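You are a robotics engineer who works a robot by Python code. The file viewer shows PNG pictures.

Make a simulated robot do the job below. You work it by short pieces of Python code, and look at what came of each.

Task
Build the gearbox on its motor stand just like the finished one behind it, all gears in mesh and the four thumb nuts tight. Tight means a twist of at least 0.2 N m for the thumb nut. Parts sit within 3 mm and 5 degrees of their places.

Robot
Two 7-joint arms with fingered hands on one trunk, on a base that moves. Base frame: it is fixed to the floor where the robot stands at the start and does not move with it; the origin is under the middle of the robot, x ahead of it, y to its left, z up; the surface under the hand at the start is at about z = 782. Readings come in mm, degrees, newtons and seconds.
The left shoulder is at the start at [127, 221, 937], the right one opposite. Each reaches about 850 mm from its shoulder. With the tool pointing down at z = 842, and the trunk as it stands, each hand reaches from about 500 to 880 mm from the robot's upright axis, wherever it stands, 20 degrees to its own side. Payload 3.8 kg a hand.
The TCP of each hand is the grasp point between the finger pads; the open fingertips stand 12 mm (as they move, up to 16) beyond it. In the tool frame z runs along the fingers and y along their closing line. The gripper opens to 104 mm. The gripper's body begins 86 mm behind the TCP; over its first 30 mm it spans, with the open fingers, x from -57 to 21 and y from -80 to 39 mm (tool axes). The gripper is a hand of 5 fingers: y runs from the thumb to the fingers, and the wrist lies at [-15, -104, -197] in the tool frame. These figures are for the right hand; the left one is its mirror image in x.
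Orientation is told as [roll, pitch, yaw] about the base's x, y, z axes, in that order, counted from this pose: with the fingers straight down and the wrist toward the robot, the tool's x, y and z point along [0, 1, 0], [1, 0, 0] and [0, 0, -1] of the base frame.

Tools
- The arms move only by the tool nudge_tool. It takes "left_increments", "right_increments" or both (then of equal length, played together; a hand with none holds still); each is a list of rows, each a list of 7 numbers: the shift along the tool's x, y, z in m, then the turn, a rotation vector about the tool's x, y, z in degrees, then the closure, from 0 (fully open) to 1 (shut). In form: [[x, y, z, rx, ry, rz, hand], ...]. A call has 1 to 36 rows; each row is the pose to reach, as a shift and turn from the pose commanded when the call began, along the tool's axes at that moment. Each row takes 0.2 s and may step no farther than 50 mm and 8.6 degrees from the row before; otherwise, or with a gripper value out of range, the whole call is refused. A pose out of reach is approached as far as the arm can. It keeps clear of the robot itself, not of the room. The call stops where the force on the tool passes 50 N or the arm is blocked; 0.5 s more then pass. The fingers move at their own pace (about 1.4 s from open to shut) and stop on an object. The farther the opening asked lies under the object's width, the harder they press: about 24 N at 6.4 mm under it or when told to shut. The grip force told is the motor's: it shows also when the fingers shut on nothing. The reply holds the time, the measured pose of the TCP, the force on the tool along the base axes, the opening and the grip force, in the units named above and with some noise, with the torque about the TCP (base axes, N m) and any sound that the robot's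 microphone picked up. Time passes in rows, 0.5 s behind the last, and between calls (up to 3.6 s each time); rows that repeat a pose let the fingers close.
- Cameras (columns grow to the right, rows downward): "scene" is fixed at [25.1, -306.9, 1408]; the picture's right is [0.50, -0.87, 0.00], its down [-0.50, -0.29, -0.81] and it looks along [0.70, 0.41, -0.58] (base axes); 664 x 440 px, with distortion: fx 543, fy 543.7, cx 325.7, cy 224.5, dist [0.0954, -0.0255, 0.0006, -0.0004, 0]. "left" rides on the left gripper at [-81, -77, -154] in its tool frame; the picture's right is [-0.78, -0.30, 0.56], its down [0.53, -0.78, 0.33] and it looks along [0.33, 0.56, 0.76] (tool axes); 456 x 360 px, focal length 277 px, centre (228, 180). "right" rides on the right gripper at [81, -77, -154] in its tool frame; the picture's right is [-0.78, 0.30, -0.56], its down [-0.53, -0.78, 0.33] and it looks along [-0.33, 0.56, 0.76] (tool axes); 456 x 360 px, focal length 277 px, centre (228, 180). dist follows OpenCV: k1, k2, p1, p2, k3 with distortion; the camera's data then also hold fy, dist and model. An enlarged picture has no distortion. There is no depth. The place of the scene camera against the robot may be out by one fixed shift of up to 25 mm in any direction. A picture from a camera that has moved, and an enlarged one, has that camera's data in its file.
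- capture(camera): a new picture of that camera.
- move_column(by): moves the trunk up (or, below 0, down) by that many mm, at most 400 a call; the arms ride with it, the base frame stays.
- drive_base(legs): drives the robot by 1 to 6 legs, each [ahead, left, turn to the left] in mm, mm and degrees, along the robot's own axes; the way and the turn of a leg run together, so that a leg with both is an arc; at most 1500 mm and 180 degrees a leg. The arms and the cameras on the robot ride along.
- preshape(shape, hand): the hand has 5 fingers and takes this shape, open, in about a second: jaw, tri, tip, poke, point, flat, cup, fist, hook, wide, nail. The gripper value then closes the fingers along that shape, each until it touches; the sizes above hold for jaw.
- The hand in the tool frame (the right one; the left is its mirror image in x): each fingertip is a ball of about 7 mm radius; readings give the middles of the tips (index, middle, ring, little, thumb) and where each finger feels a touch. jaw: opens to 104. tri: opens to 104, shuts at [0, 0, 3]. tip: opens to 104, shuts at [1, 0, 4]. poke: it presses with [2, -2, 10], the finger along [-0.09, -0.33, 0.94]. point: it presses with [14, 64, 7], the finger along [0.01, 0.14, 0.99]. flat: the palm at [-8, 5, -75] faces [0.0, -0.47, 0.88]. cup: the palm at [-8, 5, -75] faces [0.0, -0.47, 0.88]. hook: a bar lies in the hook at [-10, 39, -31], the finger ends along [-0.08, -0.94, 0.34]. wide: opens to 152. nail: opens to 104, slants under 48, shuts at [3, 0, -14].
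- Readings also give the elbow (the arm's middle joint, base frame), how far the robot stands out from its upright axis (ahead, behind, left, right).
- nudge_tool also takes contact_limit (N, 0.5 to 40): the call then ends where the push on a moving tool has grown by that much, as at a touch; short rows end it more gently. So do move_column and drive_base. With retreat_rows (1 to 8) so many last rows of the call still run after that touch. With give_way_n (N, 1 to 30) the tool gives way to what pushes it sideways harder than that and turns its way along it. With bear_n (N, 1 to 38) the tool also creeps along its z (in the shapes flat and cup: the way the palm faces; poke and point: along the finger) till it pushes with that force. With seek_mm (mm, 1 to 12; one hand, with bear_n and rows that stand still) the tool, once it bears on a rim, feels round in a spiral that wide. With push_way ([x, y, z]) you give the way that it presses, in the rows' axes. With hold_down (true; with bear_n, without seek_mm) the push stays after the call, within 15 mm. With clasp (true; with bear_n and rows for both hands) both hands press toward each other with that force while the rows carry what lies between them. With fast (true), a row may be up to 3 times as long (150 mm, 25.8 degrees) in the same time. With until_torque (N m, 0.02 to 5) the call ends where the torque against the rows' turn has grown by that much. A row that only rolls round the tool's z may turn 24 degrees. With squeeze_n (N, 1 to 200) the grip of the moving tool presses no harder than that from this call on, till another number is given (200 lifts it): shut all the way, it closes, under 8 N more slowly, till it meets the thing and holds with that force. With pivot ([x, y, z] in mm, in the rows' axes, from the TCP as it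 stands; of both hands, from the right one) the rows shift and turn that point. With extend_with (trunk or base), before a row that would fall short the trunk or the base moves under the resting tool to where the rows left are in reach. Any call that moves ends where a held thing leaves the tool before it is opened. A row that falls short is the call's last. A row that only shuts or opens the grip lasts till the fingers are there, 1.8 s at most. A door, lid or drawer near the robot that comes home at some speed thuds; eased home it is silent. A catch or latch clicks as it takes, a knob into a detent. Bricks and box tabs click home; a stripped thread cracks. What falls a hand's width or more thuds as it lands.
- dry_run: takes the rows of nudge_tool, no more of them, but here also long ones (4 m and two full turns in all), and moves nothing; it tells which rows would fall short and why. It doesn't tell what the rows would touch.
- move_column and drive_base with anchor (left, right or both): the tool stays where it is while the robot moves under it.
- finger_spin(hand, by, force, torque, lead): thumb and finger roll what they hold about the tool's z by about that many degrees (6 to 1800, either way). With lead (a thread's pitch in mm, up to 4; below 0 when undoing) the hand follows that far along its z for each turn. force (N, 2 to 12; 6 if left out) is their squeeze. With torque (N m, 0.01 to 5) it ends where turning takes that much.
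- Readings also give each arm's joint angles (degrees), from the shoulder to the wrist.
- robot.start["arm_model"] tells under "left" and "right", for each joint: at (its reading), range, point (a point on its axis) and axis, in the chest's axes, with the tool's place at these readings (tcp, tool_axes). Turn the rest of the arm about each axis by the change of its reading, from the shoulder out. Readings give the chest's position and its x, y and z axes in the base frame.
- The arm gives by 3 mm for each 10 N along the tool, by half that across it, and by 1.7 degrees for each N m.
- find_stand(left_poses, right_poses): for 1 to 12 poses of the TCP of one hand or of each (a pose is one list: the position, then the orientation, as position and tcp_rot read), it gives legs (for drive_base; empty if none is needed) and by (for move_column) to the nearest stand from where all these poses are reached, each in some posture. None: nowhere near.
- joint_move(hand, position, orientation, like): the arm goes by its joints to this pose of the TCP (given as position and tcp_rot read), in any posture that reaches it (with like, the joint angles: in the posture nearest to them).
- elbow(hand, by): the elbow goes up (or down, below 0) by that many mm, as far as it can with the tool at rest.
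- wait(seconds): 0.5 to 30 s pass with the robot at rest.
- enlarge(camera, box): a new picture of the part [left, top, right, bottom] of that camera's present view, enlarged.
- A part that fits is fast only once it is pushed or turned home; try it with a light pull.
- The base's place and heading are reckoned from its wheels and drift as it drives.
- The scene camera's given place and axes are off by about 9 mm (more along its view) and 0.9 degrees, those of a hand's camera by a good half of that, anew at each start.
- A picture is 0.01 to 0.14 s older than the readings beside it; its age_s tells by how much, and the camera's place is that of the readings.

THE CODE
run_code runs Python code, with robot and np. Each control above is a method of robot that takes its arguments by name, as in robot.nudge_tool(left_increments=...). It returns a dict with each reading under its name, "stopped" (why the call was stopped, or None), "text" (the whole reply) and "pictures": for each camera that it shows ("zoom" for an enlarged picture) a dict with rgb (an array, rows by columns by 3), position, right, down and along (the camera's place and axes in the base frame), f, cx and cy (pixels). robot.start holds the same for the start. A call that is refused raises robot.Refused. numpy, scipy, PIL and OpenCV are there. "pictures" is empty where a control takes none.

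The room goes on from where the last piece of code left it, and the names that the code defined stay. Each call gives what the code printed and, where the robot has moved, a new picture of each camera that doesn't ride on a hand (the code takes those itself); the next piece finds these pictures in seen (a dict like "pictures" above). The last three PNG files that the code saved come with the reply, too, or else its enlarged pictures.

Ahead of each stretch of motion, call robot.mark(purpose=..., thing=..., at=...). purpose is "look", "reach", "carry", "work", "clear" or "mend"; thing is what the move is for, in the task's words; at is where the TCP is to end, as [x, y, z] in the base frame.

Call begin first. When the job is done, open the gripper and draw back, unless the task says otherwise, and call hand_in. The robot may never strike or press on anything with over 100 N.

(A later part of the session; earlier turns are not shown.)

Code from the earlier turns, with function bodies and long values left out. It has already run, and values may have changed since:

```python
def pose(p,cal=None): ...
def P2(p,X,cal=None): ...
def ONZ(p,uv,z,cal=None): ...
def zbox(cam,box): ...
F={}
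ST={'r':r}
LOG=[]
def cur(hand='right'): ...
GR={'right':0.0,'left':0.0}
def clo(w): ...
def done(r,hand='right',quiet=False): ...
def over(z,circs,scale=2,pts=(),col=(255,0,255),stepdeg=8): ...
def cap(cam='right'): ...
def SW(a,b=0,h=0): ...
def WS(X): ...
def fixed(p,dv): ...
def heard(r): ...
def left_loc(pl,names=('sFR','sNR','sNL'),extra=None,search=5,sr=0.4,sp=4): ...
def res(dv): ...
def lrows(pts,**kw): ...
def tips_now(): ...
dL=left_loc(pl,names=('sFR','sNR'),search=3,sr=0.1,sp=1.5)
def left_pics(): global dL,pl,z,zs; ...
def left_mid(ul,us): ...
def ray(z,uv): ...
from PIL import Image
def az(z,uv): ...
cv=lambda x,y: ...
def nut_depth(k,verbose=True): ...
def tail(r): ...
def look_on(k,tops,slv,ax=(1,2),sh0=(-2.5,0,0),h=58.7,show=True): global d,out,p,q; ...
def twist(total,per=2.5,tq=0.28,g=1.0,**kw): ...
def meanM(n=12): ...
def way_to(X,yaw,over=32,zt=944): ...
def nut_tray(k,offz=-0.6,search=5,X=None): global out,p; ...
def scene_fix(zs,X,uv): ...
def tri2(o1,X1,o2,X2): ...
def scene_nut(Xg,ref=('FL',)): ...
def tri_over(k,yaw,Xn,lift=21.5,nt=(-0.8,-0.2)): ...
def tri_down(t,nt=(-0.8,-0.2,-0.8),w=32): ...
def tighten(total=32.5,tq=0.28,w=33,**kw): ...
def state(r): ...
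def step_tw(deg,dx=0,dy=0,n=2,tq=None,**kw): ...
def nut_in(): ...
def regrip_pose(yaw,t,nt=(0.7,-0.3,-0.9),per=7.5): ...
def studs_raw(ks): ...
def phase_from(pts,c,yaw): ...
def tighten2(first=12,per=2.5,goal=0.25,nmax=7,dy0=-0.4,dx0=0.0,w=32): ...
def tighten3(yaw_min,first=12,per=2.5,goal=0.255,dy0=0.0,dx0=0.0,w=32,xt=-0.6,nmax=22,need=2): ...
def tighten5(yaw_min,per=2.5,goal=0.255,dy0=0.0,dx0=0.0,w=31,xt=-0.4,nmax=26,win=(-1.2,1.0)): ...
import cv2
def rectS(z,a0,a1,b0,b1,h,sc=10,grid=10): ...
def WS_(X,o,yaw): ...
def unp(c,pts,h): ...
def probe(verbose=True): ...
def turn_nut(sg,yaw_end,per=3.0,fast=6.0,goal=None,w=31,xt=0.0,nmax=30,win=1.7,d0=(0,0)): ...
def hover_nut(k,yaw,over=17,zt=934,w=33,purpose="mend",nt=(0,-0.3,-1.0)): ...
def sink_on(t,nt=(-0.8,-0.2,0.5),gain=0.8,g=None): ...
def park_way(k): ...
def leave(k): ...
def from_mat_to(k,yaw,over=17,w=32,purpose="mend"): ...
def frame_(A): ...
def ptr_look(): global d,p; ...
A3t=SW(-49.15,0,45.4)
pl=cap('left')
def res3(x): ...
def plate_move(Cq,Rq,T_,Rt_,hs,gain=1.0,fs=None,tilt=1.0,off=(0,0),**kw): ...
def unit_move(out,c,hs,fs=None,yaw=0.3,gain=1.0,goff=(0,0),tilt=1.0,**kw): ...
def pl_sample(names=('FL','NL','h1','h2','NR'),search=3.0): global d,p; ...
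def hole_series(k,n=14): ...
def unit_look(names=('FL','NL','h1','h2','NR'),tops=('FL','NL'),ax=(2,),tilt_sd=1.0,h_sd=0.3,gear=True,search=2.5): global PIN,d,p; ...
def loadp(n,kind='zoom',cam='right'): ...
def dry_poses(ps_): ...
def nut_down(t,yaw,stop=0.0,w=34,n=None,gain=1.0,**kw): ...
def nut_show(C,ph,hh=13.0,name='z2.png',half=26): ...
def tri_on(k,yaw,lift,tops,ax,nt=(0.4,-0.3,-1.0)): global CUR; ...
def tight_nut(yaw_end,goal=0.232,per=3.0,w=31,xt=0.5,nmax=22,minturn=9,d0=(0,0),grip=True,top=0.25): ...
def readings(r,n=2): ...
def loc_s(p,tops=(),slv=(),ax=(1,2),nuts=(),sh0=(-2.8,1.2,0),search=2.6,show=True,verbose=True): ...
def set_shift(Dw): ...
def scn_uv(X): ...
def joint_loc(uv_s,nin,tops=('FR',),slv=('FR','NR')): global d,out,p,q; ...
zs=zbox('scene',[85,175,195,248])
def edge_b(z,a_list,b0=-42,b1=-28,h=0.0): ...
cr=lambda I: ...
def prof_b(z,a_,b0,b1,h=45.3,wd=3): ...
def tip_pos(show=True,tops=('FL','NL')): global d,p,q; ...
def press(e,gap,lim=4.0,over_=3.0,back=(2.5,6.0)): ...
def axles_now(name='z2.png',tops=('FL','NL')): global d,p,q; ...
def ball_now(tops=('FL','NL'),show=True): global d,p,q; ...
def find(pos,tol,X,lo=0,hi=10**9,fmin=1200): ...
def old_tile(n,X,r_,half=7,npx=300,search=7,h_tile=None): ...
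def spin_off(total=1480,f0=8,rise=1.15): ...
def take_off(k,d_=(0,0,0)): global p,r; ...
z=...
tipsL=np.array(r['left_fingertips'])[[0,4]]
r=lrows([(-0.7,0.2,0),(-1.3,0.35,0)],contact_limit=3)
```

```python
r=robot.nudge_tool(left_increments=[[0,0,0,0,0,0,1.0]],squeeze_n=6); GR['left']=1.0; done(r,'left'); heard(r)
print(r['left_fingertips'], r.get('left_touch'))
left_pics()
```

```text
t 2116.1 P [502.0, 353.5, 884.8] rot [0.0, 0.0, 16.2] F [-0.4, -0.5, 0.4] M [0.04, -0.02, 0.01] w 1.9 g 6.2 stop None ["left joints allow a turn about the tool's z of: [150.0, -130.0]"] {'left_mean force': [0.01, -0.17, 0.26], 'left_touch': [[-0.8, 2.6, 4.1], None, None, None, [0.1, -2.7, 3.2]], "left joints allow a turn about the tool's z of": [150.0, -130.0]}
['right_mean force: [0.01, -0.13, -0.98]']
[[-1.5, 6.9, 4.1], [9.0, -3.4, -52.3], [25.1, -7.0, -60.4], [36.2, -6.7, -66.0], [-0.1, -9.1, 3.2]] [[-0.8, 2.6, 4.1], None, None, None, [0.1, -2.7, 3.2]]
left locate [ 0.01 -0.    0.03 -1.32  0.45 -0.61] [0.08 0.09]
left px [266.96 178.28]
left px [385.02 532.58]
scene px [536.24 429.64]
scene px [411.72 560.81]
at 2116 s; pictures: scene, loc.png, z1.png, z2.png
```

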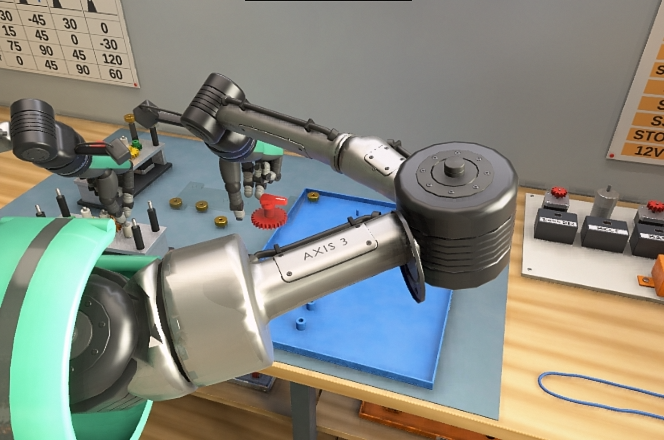

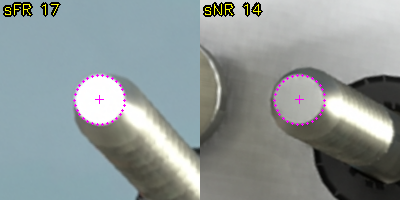

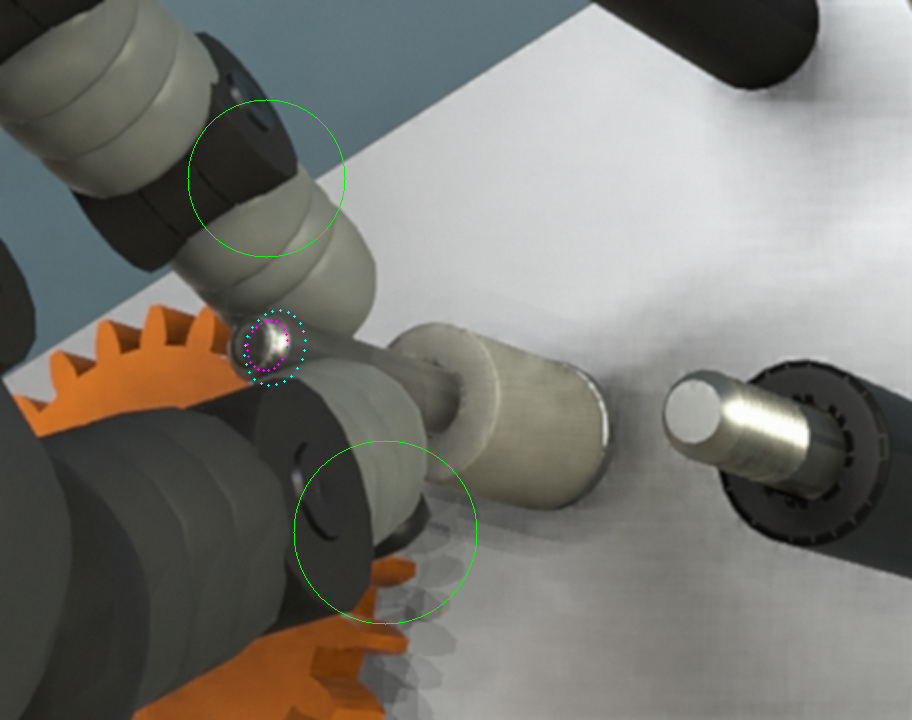

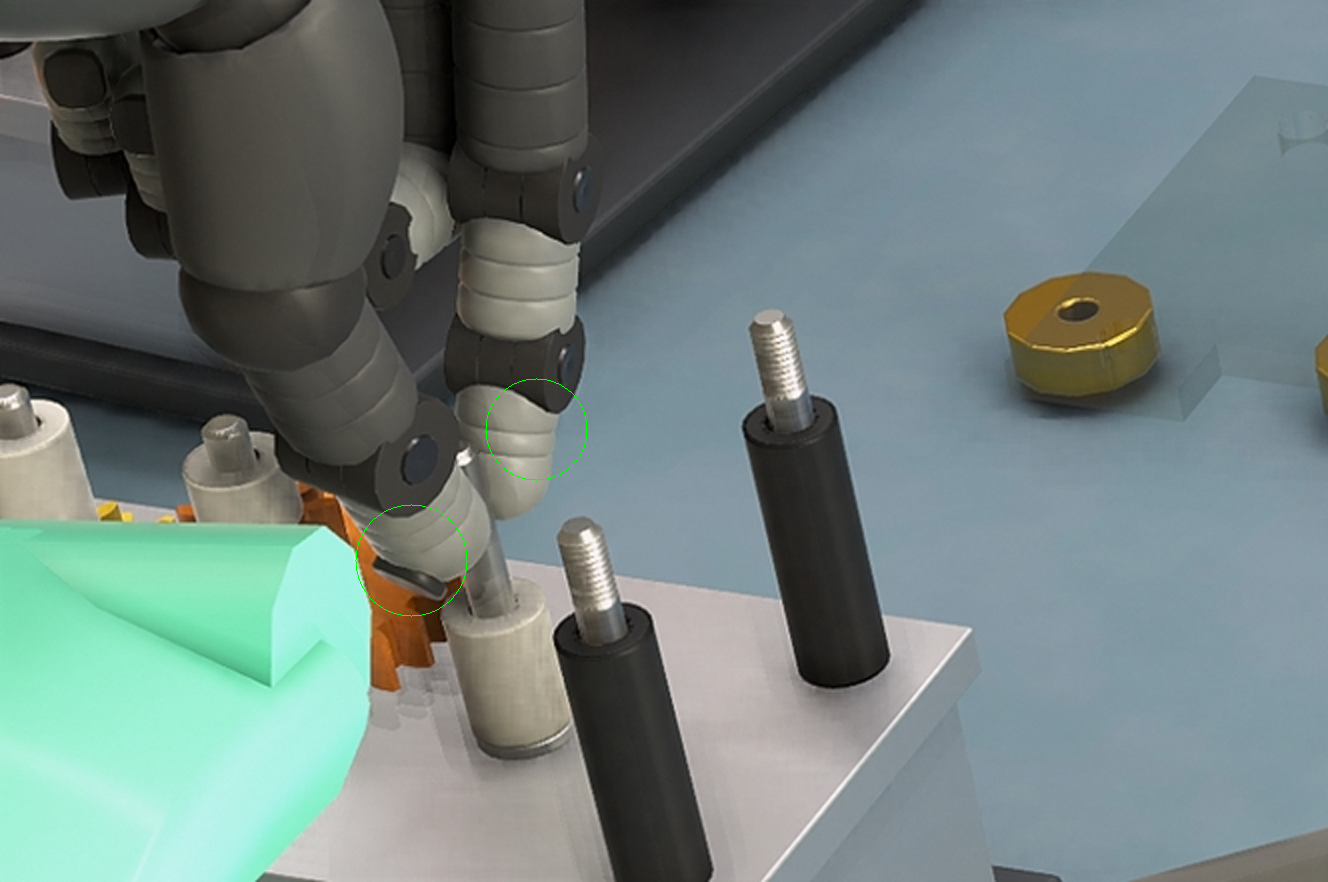

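```python
print(A3t, WS(A3t))
for uv in [(265,345),(251,345),(252,349)]:
    print(uv, WS(ONZ(z,np.array(uv)/2,A3t[2])))
zz=fixed(zbox('left',[205,225,245,255]),dL); im=over(zz,[(A3t,2.0),(A3t-[0,0,1],3.0)],stepdeg=15); Image.fromarray(im).save('z1.png')
for s in [(0,0,0),(1,0,0),(0,1,0),(0,0,1)]:
    print(s,P2(zz,A3t+SW(*s)-SW(0,0,0))*2, P2(z,A3t+SW(*s)-SW(0,0,0))*2)
```

```text
[502.11 355.96 891.04] [-49.15   0.    45.4 ]
(265, 345) [-48.94   0.17  45.4 ]
(251, 345) [-47.7    0.82  45.4 ]
(252, 349) [-47.68   0.47  45.4 ]
(0, 0, 0) [279.06 286.54] [267.55 345.67]
(1, 0, 0) [252.85 302.51] [258.04 351.46]
(0, 1, 0) [269.61 256.05] [264.12 334.6 ]
(0, 0, 1) [258.96 280.49] [260.26 343.47]
at 2116 s; pictures: z1.png
```

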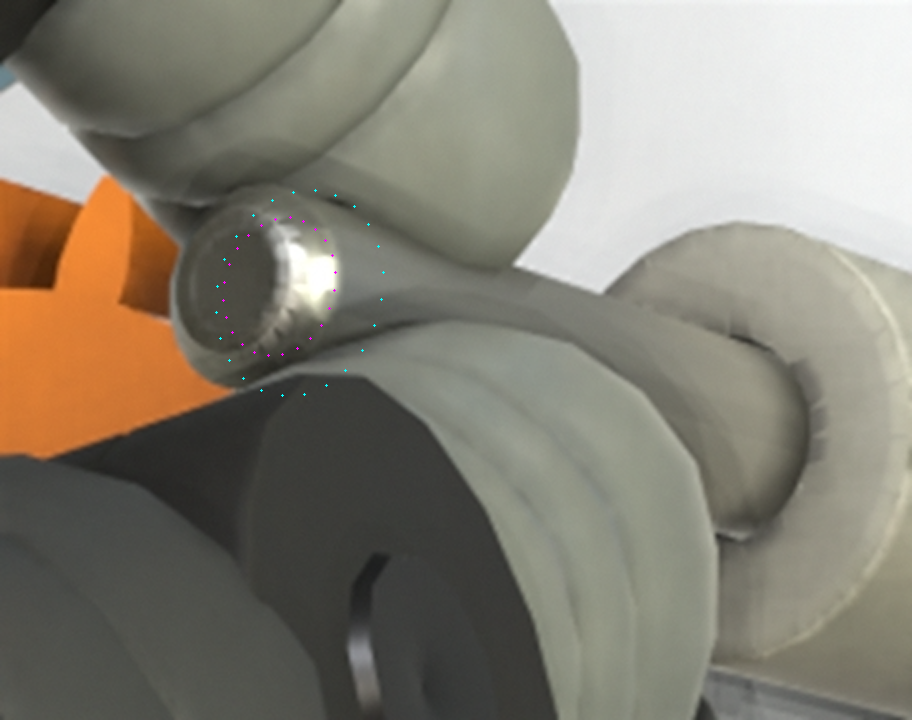

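```python
r=lrows([(0,0,-0.45*i) for i in range(1,12)],contact_limit=3); heard(r); print(r['stopped'], r['left_fingertips'][0], r['left_fingertips'][4], r.get('left_touch'))
left_pics()
```

```text
t 2118.3 P [501.7, 353.9, 884.4] rot [0.1, 0.0, 16.2] F [-0.9, 0.6, 2.9] M [0.03, -0.02, -0.01] w 1.8 g 6.3 stop stopped in row 9 (left hand): the force on the tool changed by as much as was asked; the commanded pose now lies on the row's line, as far along as the tool got ["left joints allow a turn about the tool's z of: [150.0, -130.0]", 'heard: snap', "stopped in row 9 (left hand): the force on the tool changed by as much as was asked; the commanded pose now lies on the row's line, as far along as the tool got"] {'left_touch': [[-0.5, 2.3, 3.9], None, None, None, [-0.1, -2.8, 3.4]], "left joints allow a turn about the tool's z of": [150.0, -130.0]}
['heard: snap', 'stopped in row 9 (left hand): the force on the tool changed by as much as was asked; the c']
stopped in row 9 (left hand): the force on the tool changed by as much as was asked; the commanded pose now lies on the row's line, as far along as the tool got [-1.5, 6.9, 4.1] [-0.1, -9.1, 3.2] [[-0.5, 2.3, 3.9], None, None, None, [-0.1, -2.8, 3.4]]
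left locate [ 0.   -0.    0.03 -1.45  0.56  0.02] [0.07 0.08]
left px [251.24 181.39]
left px [367.7 536.8]
scene px [533.12 432.22]
scene px [408.54 563.45]
at 2118 s; pictures: scene, loc.png, z1.png, z2.png
```

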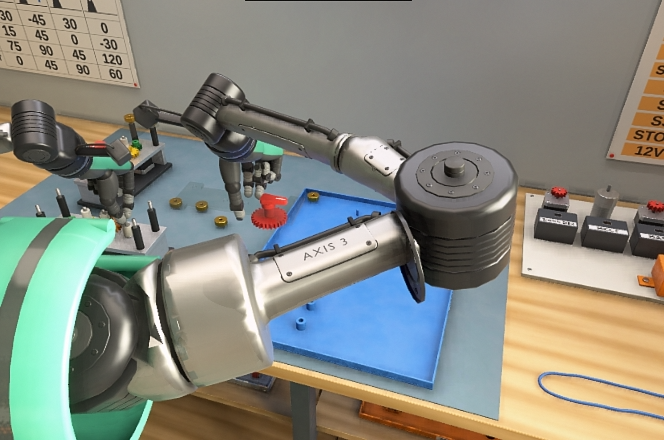

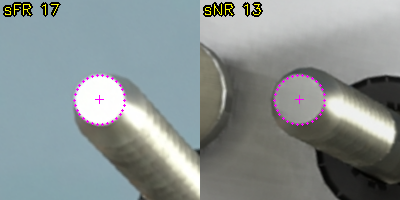

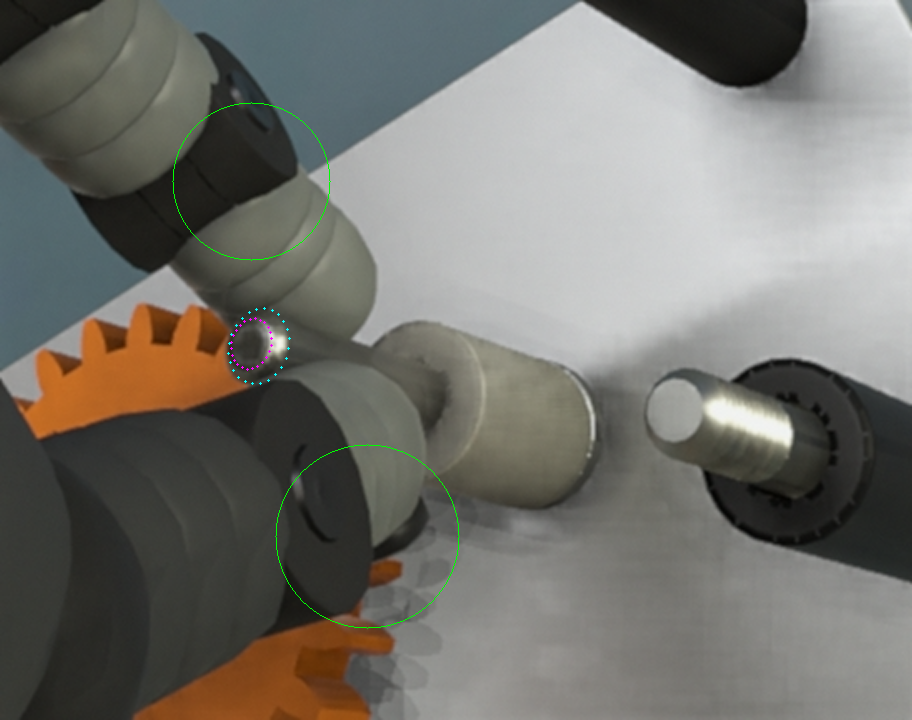

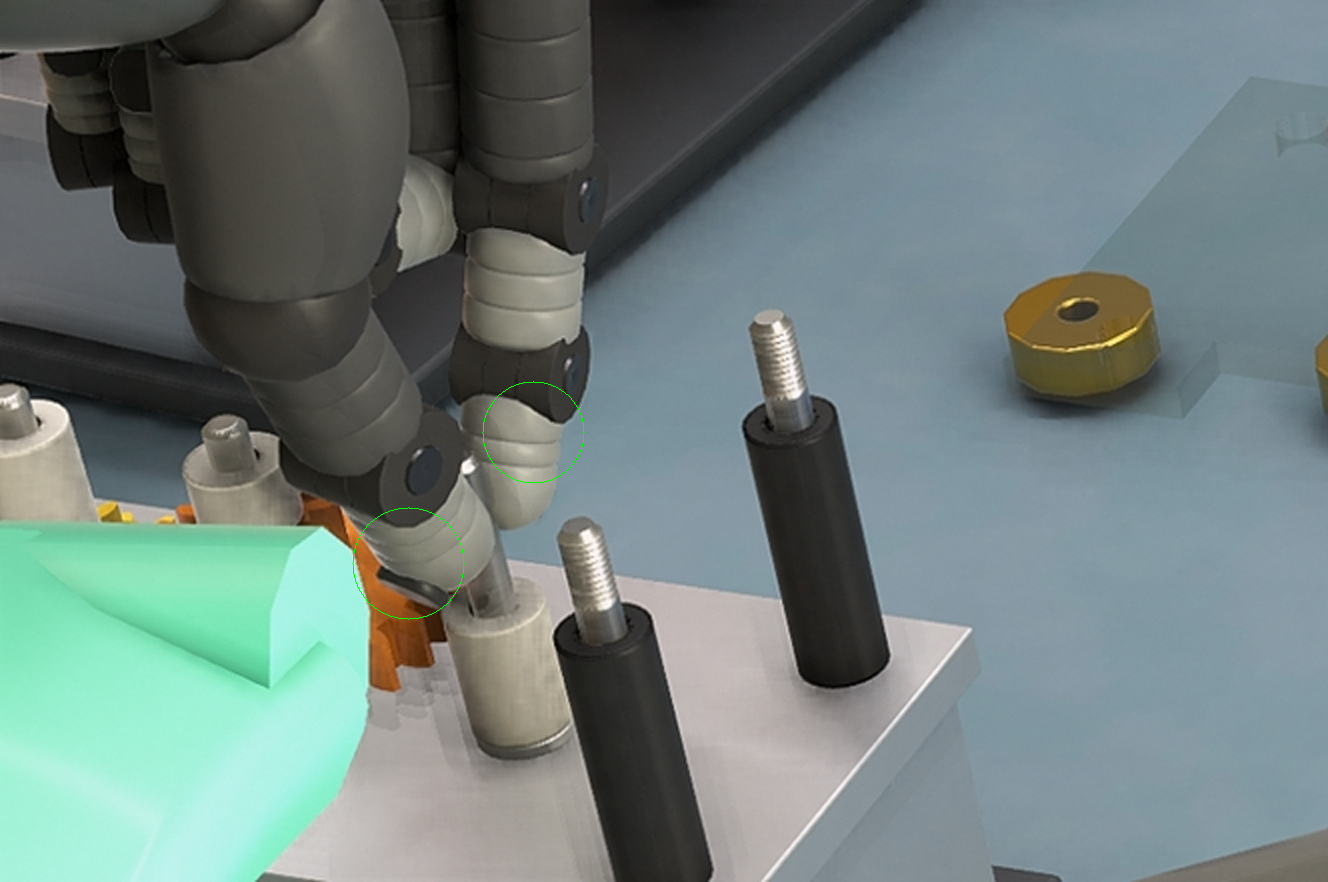

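```python
GR['left']=clo(28)
r=lrows([(0,0,0)]*3); heard(r); print(r['left_fingertips'][0], r['left_fingertips'][4], r.get('left_touch'))
left_pics()
```

```text
t 2120.5 P [502.0, 353.9, 883.9] rot [0.1, 0.0, 16.2] F [0.4, 0.6, -0.5] M [-0.02, 0.0, -0.02] w 26.5 g 0.1 stop None ["left joints allow a turn about the tool's z of: [150.0, -130.0]"] {'left_mean force': [-0.26, 0.07, 0.46], "left joints allow a turn about the tool's z of": [150.0, -130.0]}
['right_mean force: [-0.01, -0.08, -0.87]']
[-0.1, 21.3, 3.8] [1.1, -20.9, 2.5] None
left locate [ 0.    0.02  0.04 -0.41  0.86 -0.5 ] [0.12 0.12]
left px [250.76 179.59]
left px [366.73 535.33]
scene px [535.47 434.11]
scene px [411.04 565.32]
at 2121 s; pictures: scene, loc.png, z1.png, z2.png
```

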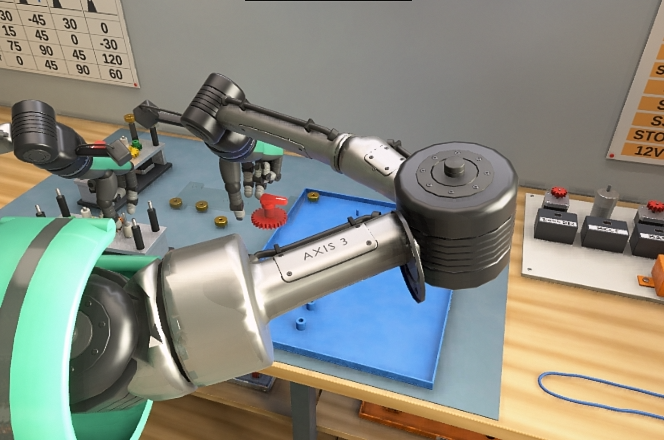

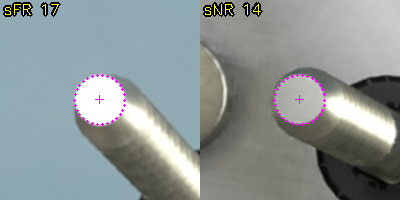

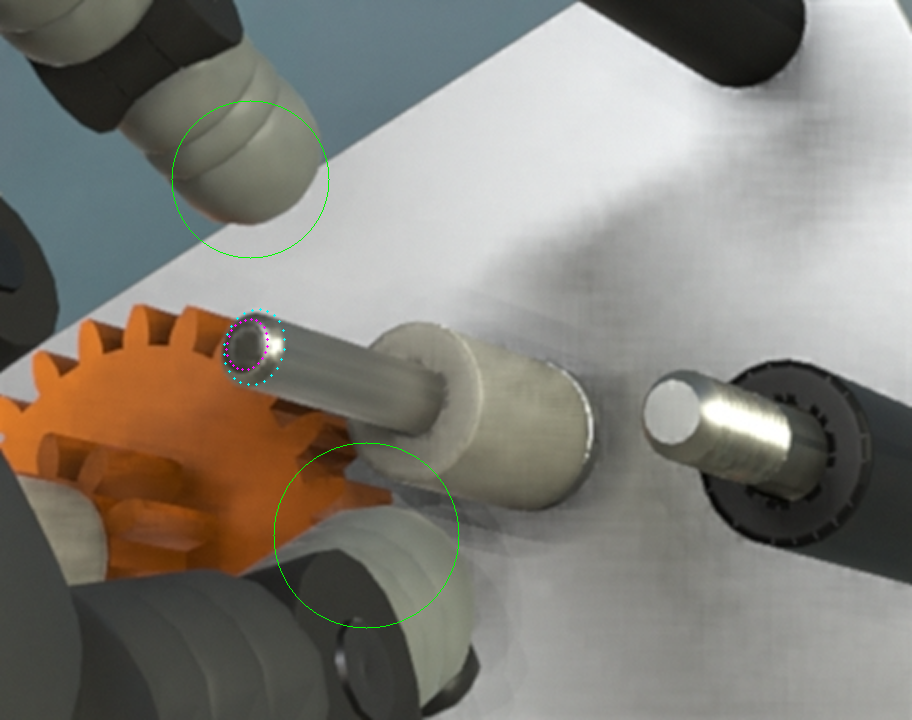

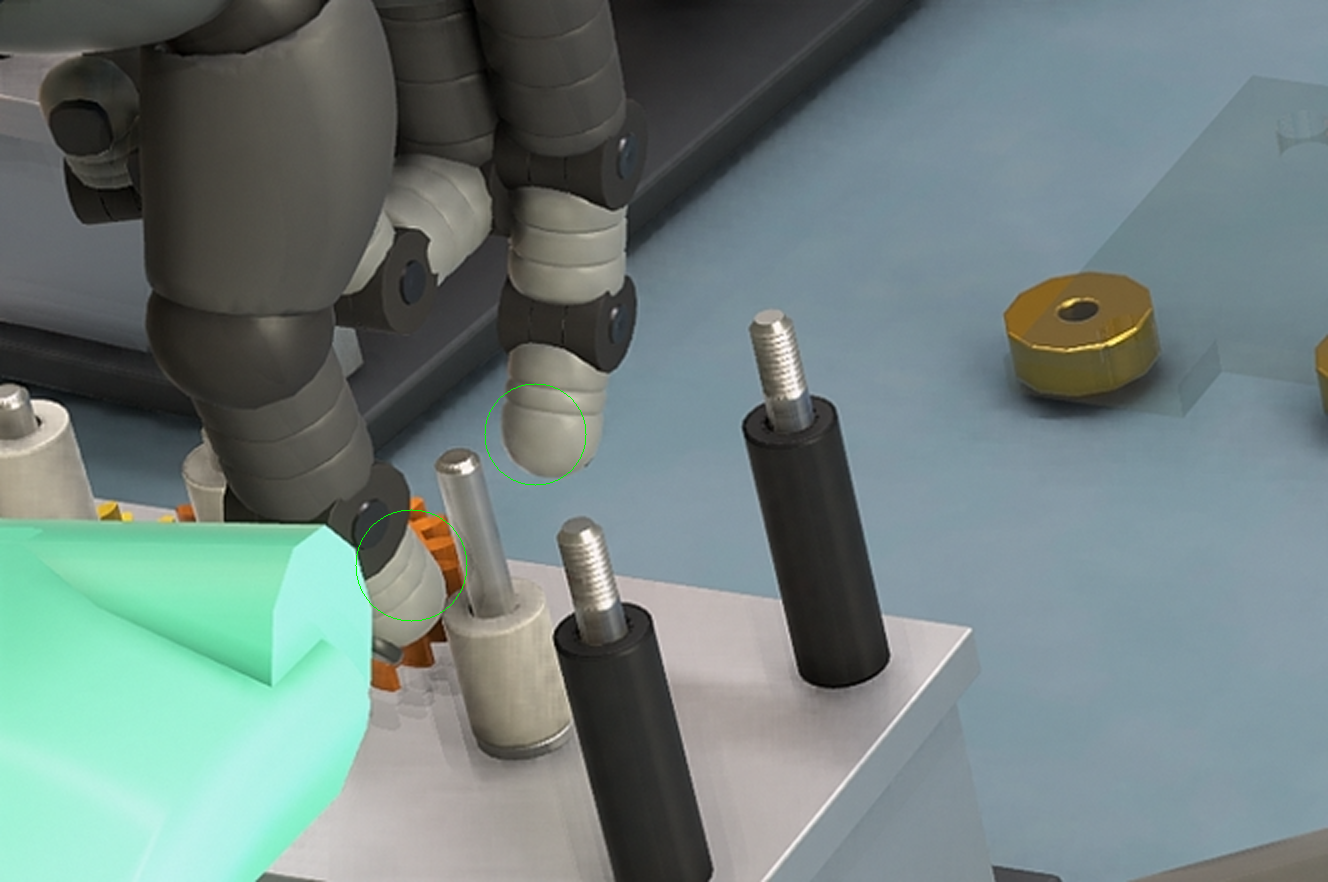

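```python
print(len(LOG), LOG[-1].keys())
for i,l in enumerate(LOG):
    hs=[x for x in l['text'].split('\n') if 'heard' in x]
    if hs and any(('snap' in h or 'pop' in h) for h in hs):
        for hand in ('right','left'):
            pk=hand+'_position' if hand+'_position' in l else None
            if pk:
                P=np.array(l[pk]); 
                if P[2]<935: print(i,[x for x in l['text'].split('\n') if x.startswith('clock')],hs,hand,np.round(WS(P),1),'rot',l[hand+'_tcp_rot'],'F',l[hand+'_force'],'w',l.get(hand+'_opening'),'g',l.get(hand+'_gripper_force'),'touch',l.get(hand+'_touch'))
```

```text
600 dict_keys(['stopped', 'text', 'clock', 'left_position', 'left_tcp_rot', 'left_force', 'left_mean force', 'left_moment', 'left_gripper_width', 'left_gripper_force', 'left_shape', 'left_fingertips', 'left_joint angles', 'left_elbow', 'right_position', 'right_tcp_rot', 'right_force', 'right_mean force', 'right_moment', 'right_gripper_width', 'right_gripper_force', 'right_shape', 'right_fingertips', 'right_touch', 'right_joint angles', 'right_elbow', "left joints allow a turn about the tool's z of", 'trunk travel left (down, up)', 'robot x, y, heading', 'stands out', 'chest position', 'chest axes'])
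9 ['clock: 25.9'] ['heard: snap'] right [47.2 -3.6 16.1] rot [0.1, -0.4, 17.6] F [-0.4, 0.3, 9.8] w None g 18.0 touch [[0.3, 7.3, 6.4], None, None, None, [0.1, -7.4, 3.7]]
18 ['clock: 45.4'] ['heard: snap'] right [16.2 -4.8 21.3] rot [-1.7, -4.6, 17.6] F [1.2, -0.4, 0.7] w None g 9.6 touch [[-0.2, 4.2, 3.7], None, None, None, [-1.1, -0.6, 3.3]]
26 ['clock: 63.2'] ['heard: pop'] right [13.7 -2.2 18.6] rot [0.0, -0.5, 21.6] F [1.0, 0.1, 3.9] w None g 12.0 touch [[1.3, 9.8, 3.9], None, None, None, [-0.3, -13.1, 3.6]]
37 ['clock: 78.8'] ['heard: snap'] right [12.4 -4.6 34.7] rot [-0.1, 0.0, 17.5] F [1.3, -1.6, 3.0] w None g 12.6 touch [[1.5, 3.0, 3.9], None, None, None, [1.9, -2.5, 3.4]]
44 ['clock: 95.1'] ['heard: snap'] right [-25.9  -1.1  18.6] rot [1.2, -4.3, 17.4] F [2.0, -3.6, 0.4] w None g 13.9 touch None
53 ['clock: 114.2'] ['heard: pop'] right [-19.2   0.4  16.1] rot [0.2, -0.1, 17.8] F [0.3, -0.1, -0.5] w None g 4.8 touch [[1.6, 4.9, 3.6], None, None, None, [-0.1, -9.8, 2.9]]
60 ['clock: 121.5'] ['heard: snap'] right [-20.8  -3.1  37. ] rot [0.2, -0.2, 17.8] F [0.7, -0.8, 2.4] w None g 9.8 touch [[1.9, 3.9, 3.8], None, None, None, [-0.1, -3.7, 3.0]]
74 ['clock: 149.4'] ['heard: snap'] right [-55.3  -0.9  23.4] rot [0.6, -3.7, 17.6] F [-0.4, -0.1, 1.4] w None g 9.0 touch [[1.0, 2.1, 3.4], None, None, None, [-0.3, -3.6, 3.3]]
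98 ['clock: 191.2'] ['heard: pop'] right [-33.  -17.4  47.3] rot [-0.2, -2.1, 10.7] F [0.4, 0.2, -0.6] w None g 0.0 touch None
102 ['clock: 195.8'] ['heard: pop'] right [-18.3 -21.   54.1] rot [-0.4, -0.5, 14.0] F [-1.2, -1.0, 1.2] w None g 0.1 touch [[-0.5, 19.8, 10.6], None, None, None, None]
109 ['clock: 206.6'] ['heard: snap'] right [-19.3   6.   70. ] rot [-0.4, -0.5, 14.0] F [0.9, 1.4, 5.5] w None g 16.6 touch [[1.8, 6.4, 4.3], None, None, None, [1.1, -7.4, 2.8]]
111 ['clock: 209.9'] ['heard: snap'] right [-57.4   4.9  73.2] rot [-0.4, -0.3, 14.0] F [0.1, 0.0, 0.6] w None g 16.2 touch [[2.3, 7.2, 3.6], None, None, None, [1.7, -6.3, 3.1]]
118 ['clock: 217.9'] ['heard: pop'] right [-55.8  -0.8  53. ] rot [-0.3, -0.3, 8.8] F [-0.2, 0.1, 0.2] w None g 2.1 touch [[0.7, 6.1, 4.9], None, None, None, [-0.9, -7.5, 3.4]]
120 ['clock: 221.9'] ['heard: snap'] right [-55.3   6.7  72.1] rot [-0.3, -0.3, 8.8] F [0.1, -0.3, 1.7] w None g 8.0 touch [[0.9, 5.6, 3.5], None, None, None, [1.1, -7.9, 3.9]]
124 ['clock: 226.5'] ['heard: pop'] right [-55.6   0.3  67.9] rot [-0.3, -0.2, 8.8] F [0.6, 0.2, 0.3] w None g 0.0 touch None
128 ['clock: 233.5'] ['heard: snap'] right [-55.9   5.1  72.4] rot [-0.4, -0.2, 8.8] F [0.4, 0.0, 2.1] w None g 5.8 touch [[0.8, 6.1, 4.0], None, None, None, [0.1, -6.9, 3.7]]
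249 ['clock: 499.2'] ['heard: pop'] right [-57.7  -0.9  65. ] rot [0.0, 0.0, 19.7] F [-1.0, 0.6, 0.1] w None g 2.1 touch [[0.9, 10.0, 4.9], None, None, None, [1.2, -9.8, 4.8]]
250 ['clock: 501.4'] ['heard: snap'] right [-55.4  -0.8  59.6] rot [0.2, 0.0, 19.8] F [0.0, -1.1, 4.9] w None g 7.7 touch [[2.4, 10.1, 5.3], None, None, None, [1.3, -8.7, 4.5]]
264 ['clock: 530.0'] ['heard: snap'] left [-55.7  -2.2  38.6] rot [0.2, 0.0, 17.7] F [-0.8, 1.0, 2.9] w None g 6.1 touch [[-2.1, 2.1, 3.6], None, None, None, [0.0, -4.0, 3.5]]
386 ['clock: 943.5'] ['heard: pop'] right [-98.4 -21.1  53.7] rot [-0.3, -0.6, -62.3] F [-0.8, 1.0, 0.2] w None g 0.1 touch [None, None, None, None, [-3.7, -23.4, 4.3]]
481 ['clock: 1408.8'] ['heard: snap'] left [-49.9  -2.7  37.8] rot [0.1, -0.1, 16.0] F [-0.1, 0.4, 1.3] w None g 6.2 touch [[-1.0, 2.5, 2.3], None, None, None, [-0.9, -2.7, 1.2]]
531 ['clock: 1768.5'] ['heard: pop, pop'] right [-87.8 -28.5  56.1] rot [0.1, -0.1, 158.5] F [-0.4, 0.3, 0.0] w None g 0.0 touch None
542 ['clock: 1835.0'] ['heard: pop'] right [  3.6 -63.8  48.1] rot [0.1, -1.1, 16.1] F [-1.7, -0.5, 7.9] w None g 0.0 touch [[14.0, 62.5, 5.4], None, None, None, None]
598 ['clock: 2118.3'] ['heard: snap'] left [-51.   -1.   38.8] rot [0.1, 0.0, 16.2] F [-0.9, 0.6, 2.9] w None g 6.3 touch [[-0.5, 2.3, 3.9], None, None, None, [-0.1, -2.8, 3.4]]
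at 2121 s; pictures: none, as the robot has not moved
```

```python
tipsL=np.array([ST['r']['left_fingertips'][0],ST['r']['left_fingertips'][4]])
B=left_mid([(247,147),(382,600)],[(551,428),(392,592)])
print(tipsL.mean(0))
print([k for k in F if k.startswith('s') or k.startswith('a') or k.startswith('A')])
```

```text
offset [0.91 2.27 0.12] middle [-48.67   1.03  35.23] [ 1.61 -1.13  1.2   0.41 -1.19  0.42 -2.12 -0.08]
[0.5  0.2  3.15]
['sFL', 'sNL', 'sFR', 'sNR', 'ax1', 'spS2', 'spS1', 'spT1', 'sl1', 'sl3', 'spT2', 'ax2', 'ax3', 'sl2', 'sl4']
at 2121 s; pictures: none, as the robot has not moved
```

```python
Rc_,Cc_=pose(fixed(pl,dL)); TP0=np.array([-0.3,-0.25,3.6]); V0=Rc_.T@(SW(-49.15,0,35.0)-Cc_)
AX={1:20.88,2:-13.12,3:-49.15}
def lpoint(tp):
    Rc,Cc=pose(fixed(pl,dL)); return Cc+Rc@V0+cur('left')[1]@(np.array(tp)-TP0)
def left_pics2(k,names=('sFR','sNR'),lbox=[175,185,315,295],sbox=[60,165,170,238]):
    global pl,dL,z,zs,tipsL
    tipsL=np.array([ST['r']['left_fingertips'][0],ST['r']['left_fingertips'][4]])
    pl=cap('left'); dL=left_loc(pl,names=names,search=3,sr=0.1,sp=1.5)
    z=fixed(zbox('left',lbox),dL); cs=[]
    for j in AX: cs+=[(SW(AX[j],0,45.4),2.0),(SW(AX[j],0,44.4),3.0)]
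    im=over(z,cs,stepdeg=15)
    for tp,rad in zip(tipsL,(7.0,7.6)):
        X=lpoint(tp); uv=P2(z,X)*2; cv2.circle(im,(int(uv[0]),int(uv[1])),int(rad*z['f']/np.linalg.norm(X-pose(z)[1])*2),(0,255,0),1)
    Image.fromarray(im).save('z1.png')
    zs=zbox('scene',sbox); im=cv2.resize(zs['rgb'],None,fx=2,fy=2,interpolation=cv2.INTER_CUBIC)
    for tp,rad in zip(tipsL,(7.0,7.6)):
        uv=P2(zs,lpoint(tp))*2+[9,-53]; cv2.circle(im,(int(uv[0]),int(uv[1])),int(rad*7.4),(0,255,0),1)
    for j in AX:
        uv=P2(zs,SW(AX[j],0,45.4))*2+[9,-53]; cv2.drawMarker(im,(int(uv[0]),int(uv[1])),(255,0,255),cv2.MARKER_CROSS,10,1)
    Image.fromarray(im).save('z2.png')
    m=WS(lpoint(tipsL.mean(0))); print('tips',tipsL.tolist(),'middle',m,'off axle',m-[AX[k],0,45.4]); return m
robot.mark(purpose='mend',thing='axle of the orange gear',at=[float(v) for v in SW(-13.12,0,54)])
Rt=cur('left')[1]
pts=[((0,0,4),clo(28)),((0,0,11),clo(28)),((1,0,18),clo(28)),((6,0,23),clo(24)),((15,0,25),clo(16)),((25,0,24.5),1.0),((32,0,23),1.0),((35.3,0,21.5),1.0),((35.6,0,20.5),1.0)]
rows=[list(map(float,np.r_[Rt.T@(SW(*x)-SW(0,0,0))/1000,0,0,0,g])) for x,g in pts]
r=robot.nudge_tool(left_increments=rows,squeeze_n=8); GR['left']=1.0; done(r,'left'); heard(r)
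m=left_pics2(2)
```

```text
t 2122.8 P [491.3, 387.8, 903.8] rot [0.1, 0.0, 16.2] F [0.2, -0.2, 0.3] M [-0.02, 0.0, -0.02] w 0.1 g 3.5 stop None ["left joints allow a turn about the tool's z of: [150.0, -140.0]"] {"left joints allow a turn about the tool's z of": [150.0, -140.0]}
[]
left locate [ 0.01  0.    0.04 -1.19  0.83 -0.01] [0.1  0.11]
tips [[-2.1, 4.1, 4.4], [0.0, -8.0, 2.9]] middle [-14.62  -1.96  54.98] off axle [-1.5  -1.96  9.58]
at 2123 s; pictures: scene, loc.png, z1.png, z2.png
```

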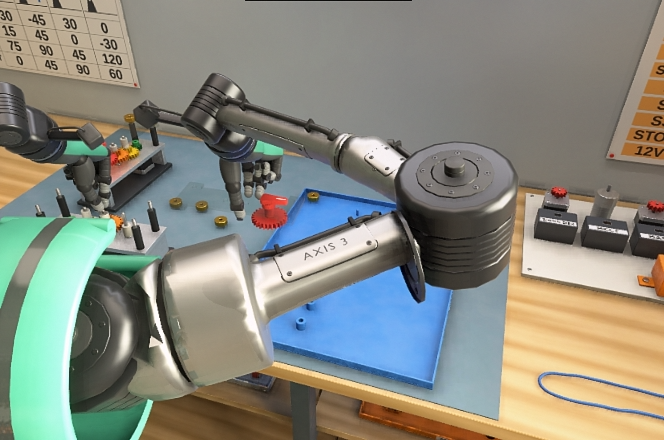

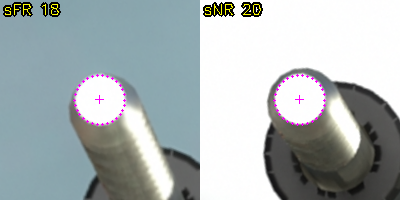

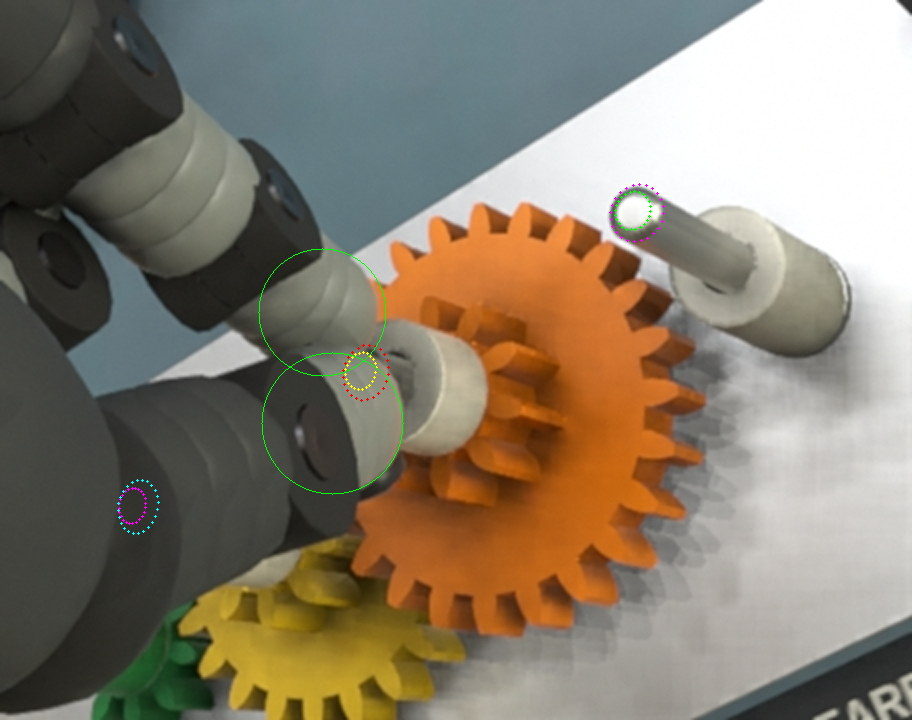

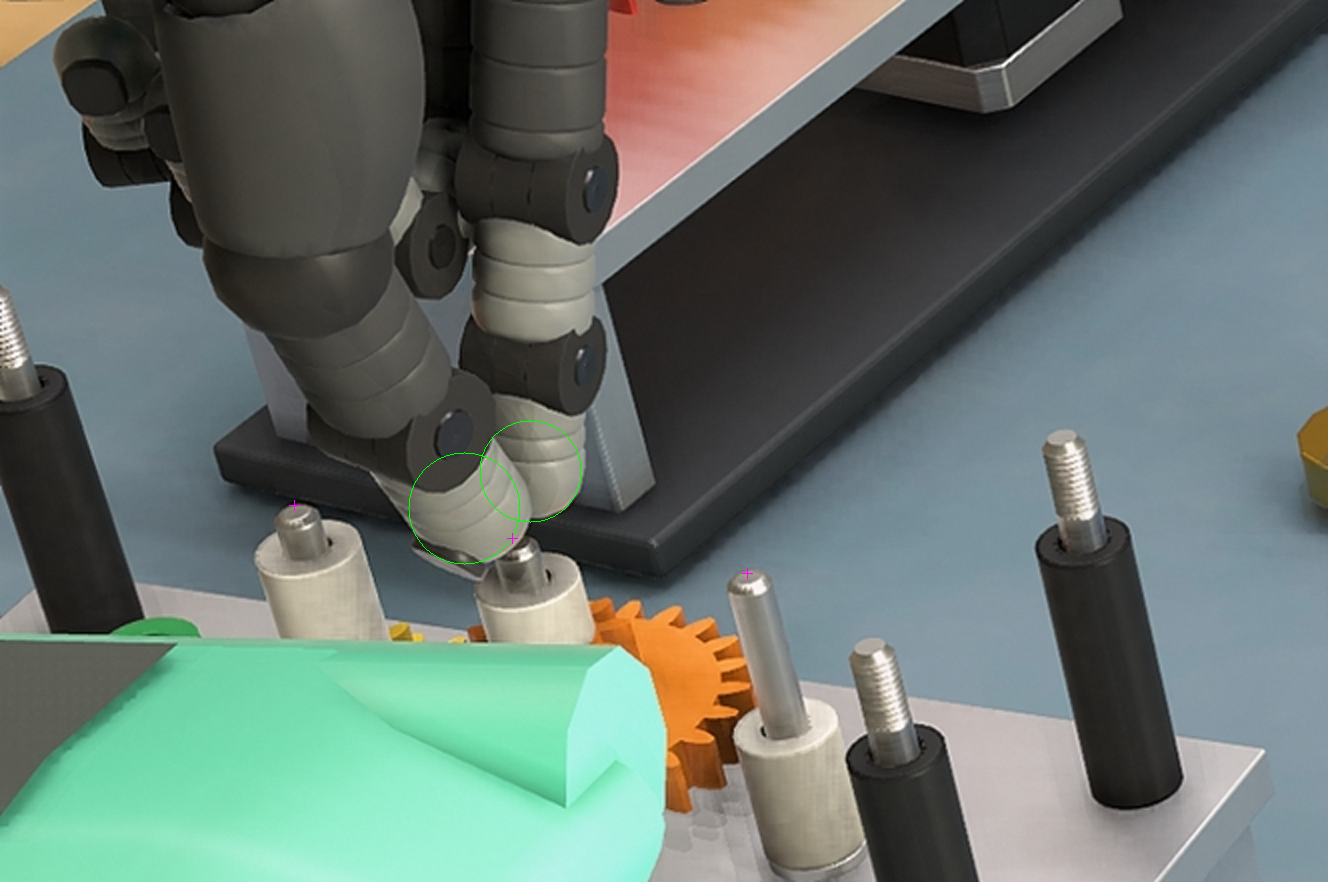

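```python
V0=Rc_.T@(SW(-49.15,0,36.1)-Cc_)
def vpoint():
    ti,tt=tipsL; u=(ti-tt)[:2]; L=np.linalg.norm(u); u=u/L
    from scipy.optimize import brentq
    f=lambda s:(ti[2]+np.sqrt(max(49-(L-s-2)**2,0)))-(tt[2]+np.sqrt(max(57.8-(s-2)**2,0)))
    s=brentq(f,L/2-2.5,L/2+2); return np.r_[tt[:2]+u*s,tt[2]+np.sqrt(57.8-(s-2)**2)]
def voff(k):
    v=vpoint(); o=WS(lpoint(v))-[AX[k],0,45.4]; print('V',v,'off axle',o); return o
o=voff(2)
r=lrows([(-o[0]*0.6,-o[1]*0.6,-1.0),(-o[0],-o[1],-2.0)],contact_limit=2); heard(r)
m=left_pics2(2); o=voff(2)
```

```text
V [-0.96 -2.49  9.6 ] off axle [-1.4  -2.49  4.74]
t 2123.7 P [492.0, 389.6, 901.9] rot [0.1, 0.0, 16.2] F [-0.3, -0.3, -0.2] M [0.02, 0.0, -0.03] w 0.1 g 8.3 stop None ["left joints allow a turn about the tool's z of: [150.0, -140.0]"] {"left joints allow a turn about the tool's z of": [150.0, -140.0]}
[]
left locate [-0.   -0.02  0.02 -1.81  1.23 -0.14] [0.04 0.06]
tips [[-3.3, 3.3, 5.1], [0.4, -5.5, 2.6]] middle [-13.3    1.21  54.12] off axle [-0.18  1.21  8.72]
V [-0.65 -2.99 10.17] off axle [ 0.63 -0.68  2.4 ]
at 2124 s; pictures: scene, loc.png, z1.png, z2.png
```

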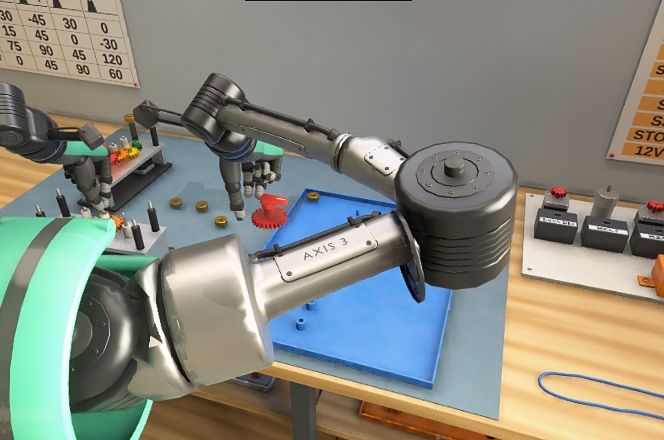

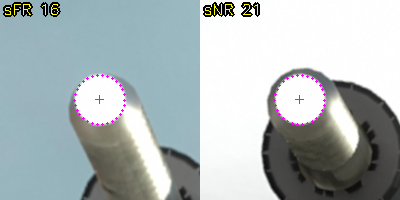

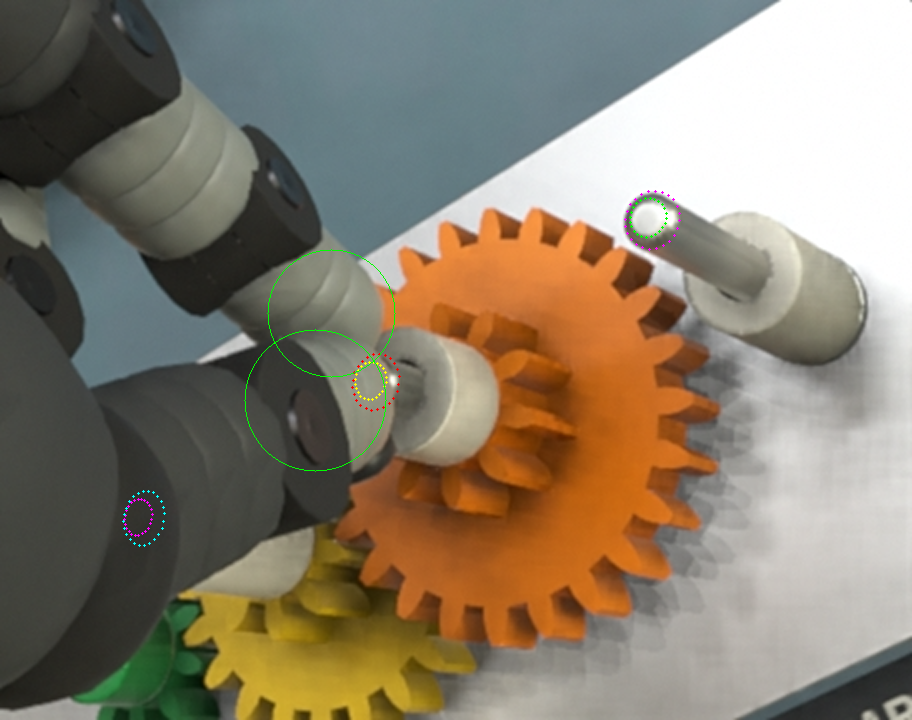

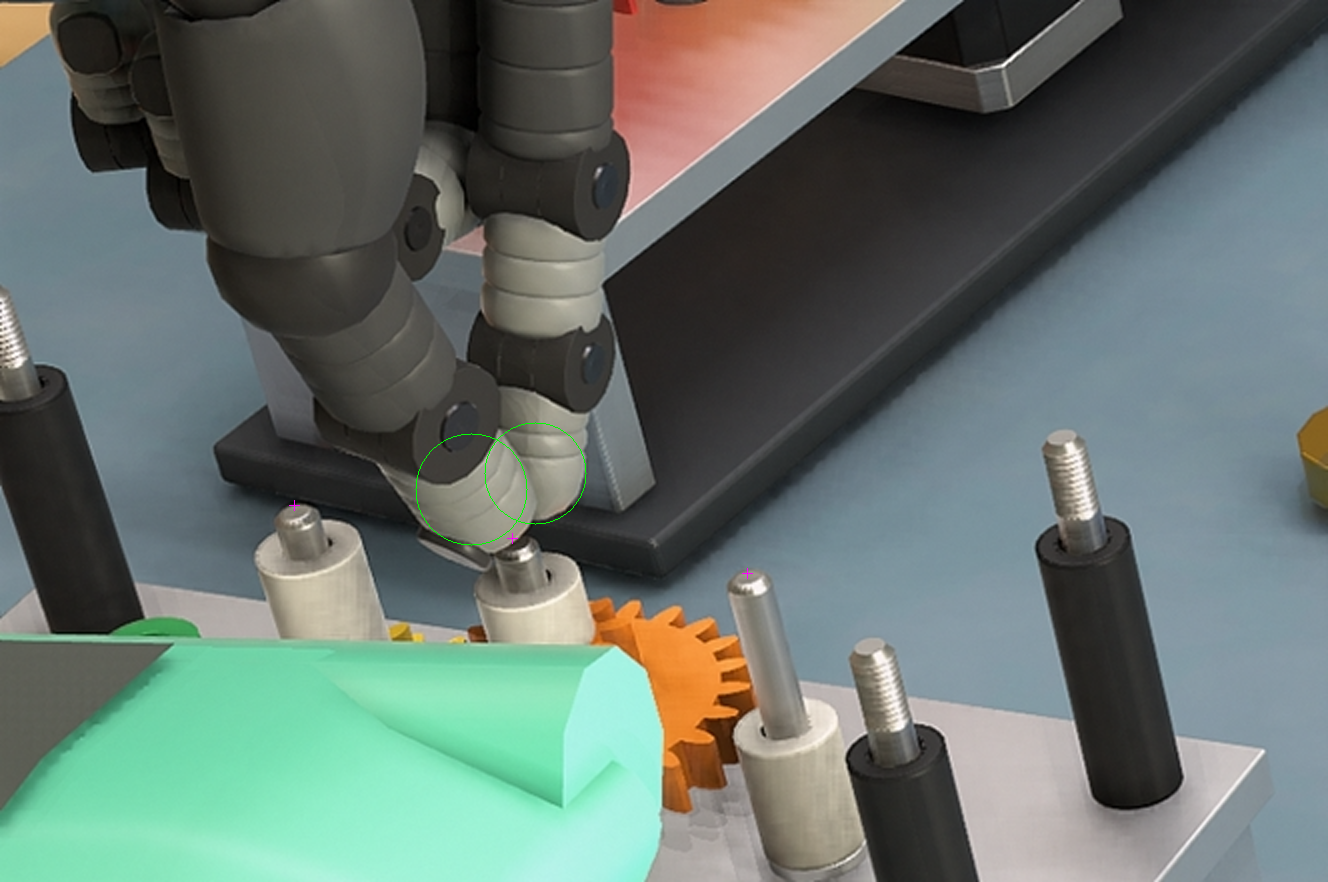

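```python
def ioff(k):
    o=WS(lpoint(tipsL[0]))-[AX[k],0,45.4+7.0]; print('index off axle',o); return o
o=ioff(2)
r=lrows([(-o[0]*0.1,-o[1]*0.1,1.5),(-o[0]*0.6,-o[1]*0.6,2.4),(-o[0],-o[1],2.0)],contact_limit=1.5); heard(r)
m=left_pics2(2); o=ioff(2)
```

```text
index off axle [-2.03  5.61  0.47]
t 2124.7 P [487.4, 390.6, 903.5] rot [0.1, 0.0, 16.2] F [-0.6, -0.7, 0.4] M [0.01, -0.02, -0.02] w 0.1 g 7.9 stop None ["left joints allow a turn about the tool's z of: [160.0, -140.0]"] {"left joints allow a turn about the tool's z of": [160.0, -140.0]}
[]
left locate [ 0.   -0.01  0.01 -1.35  1.01 -0.71] [0.05 0.06]
tips [[-3.3, 3.3, 5.1], [0.4, -5.5, 2.6]] middle [-11.17  -3.72  56.19] off axle [ 1.95 -3.72 10.79]
index off axle [0.1  0.68 2.54]
at 2125 s; pictures: scene, loc.png, z1.png, z2.png
```

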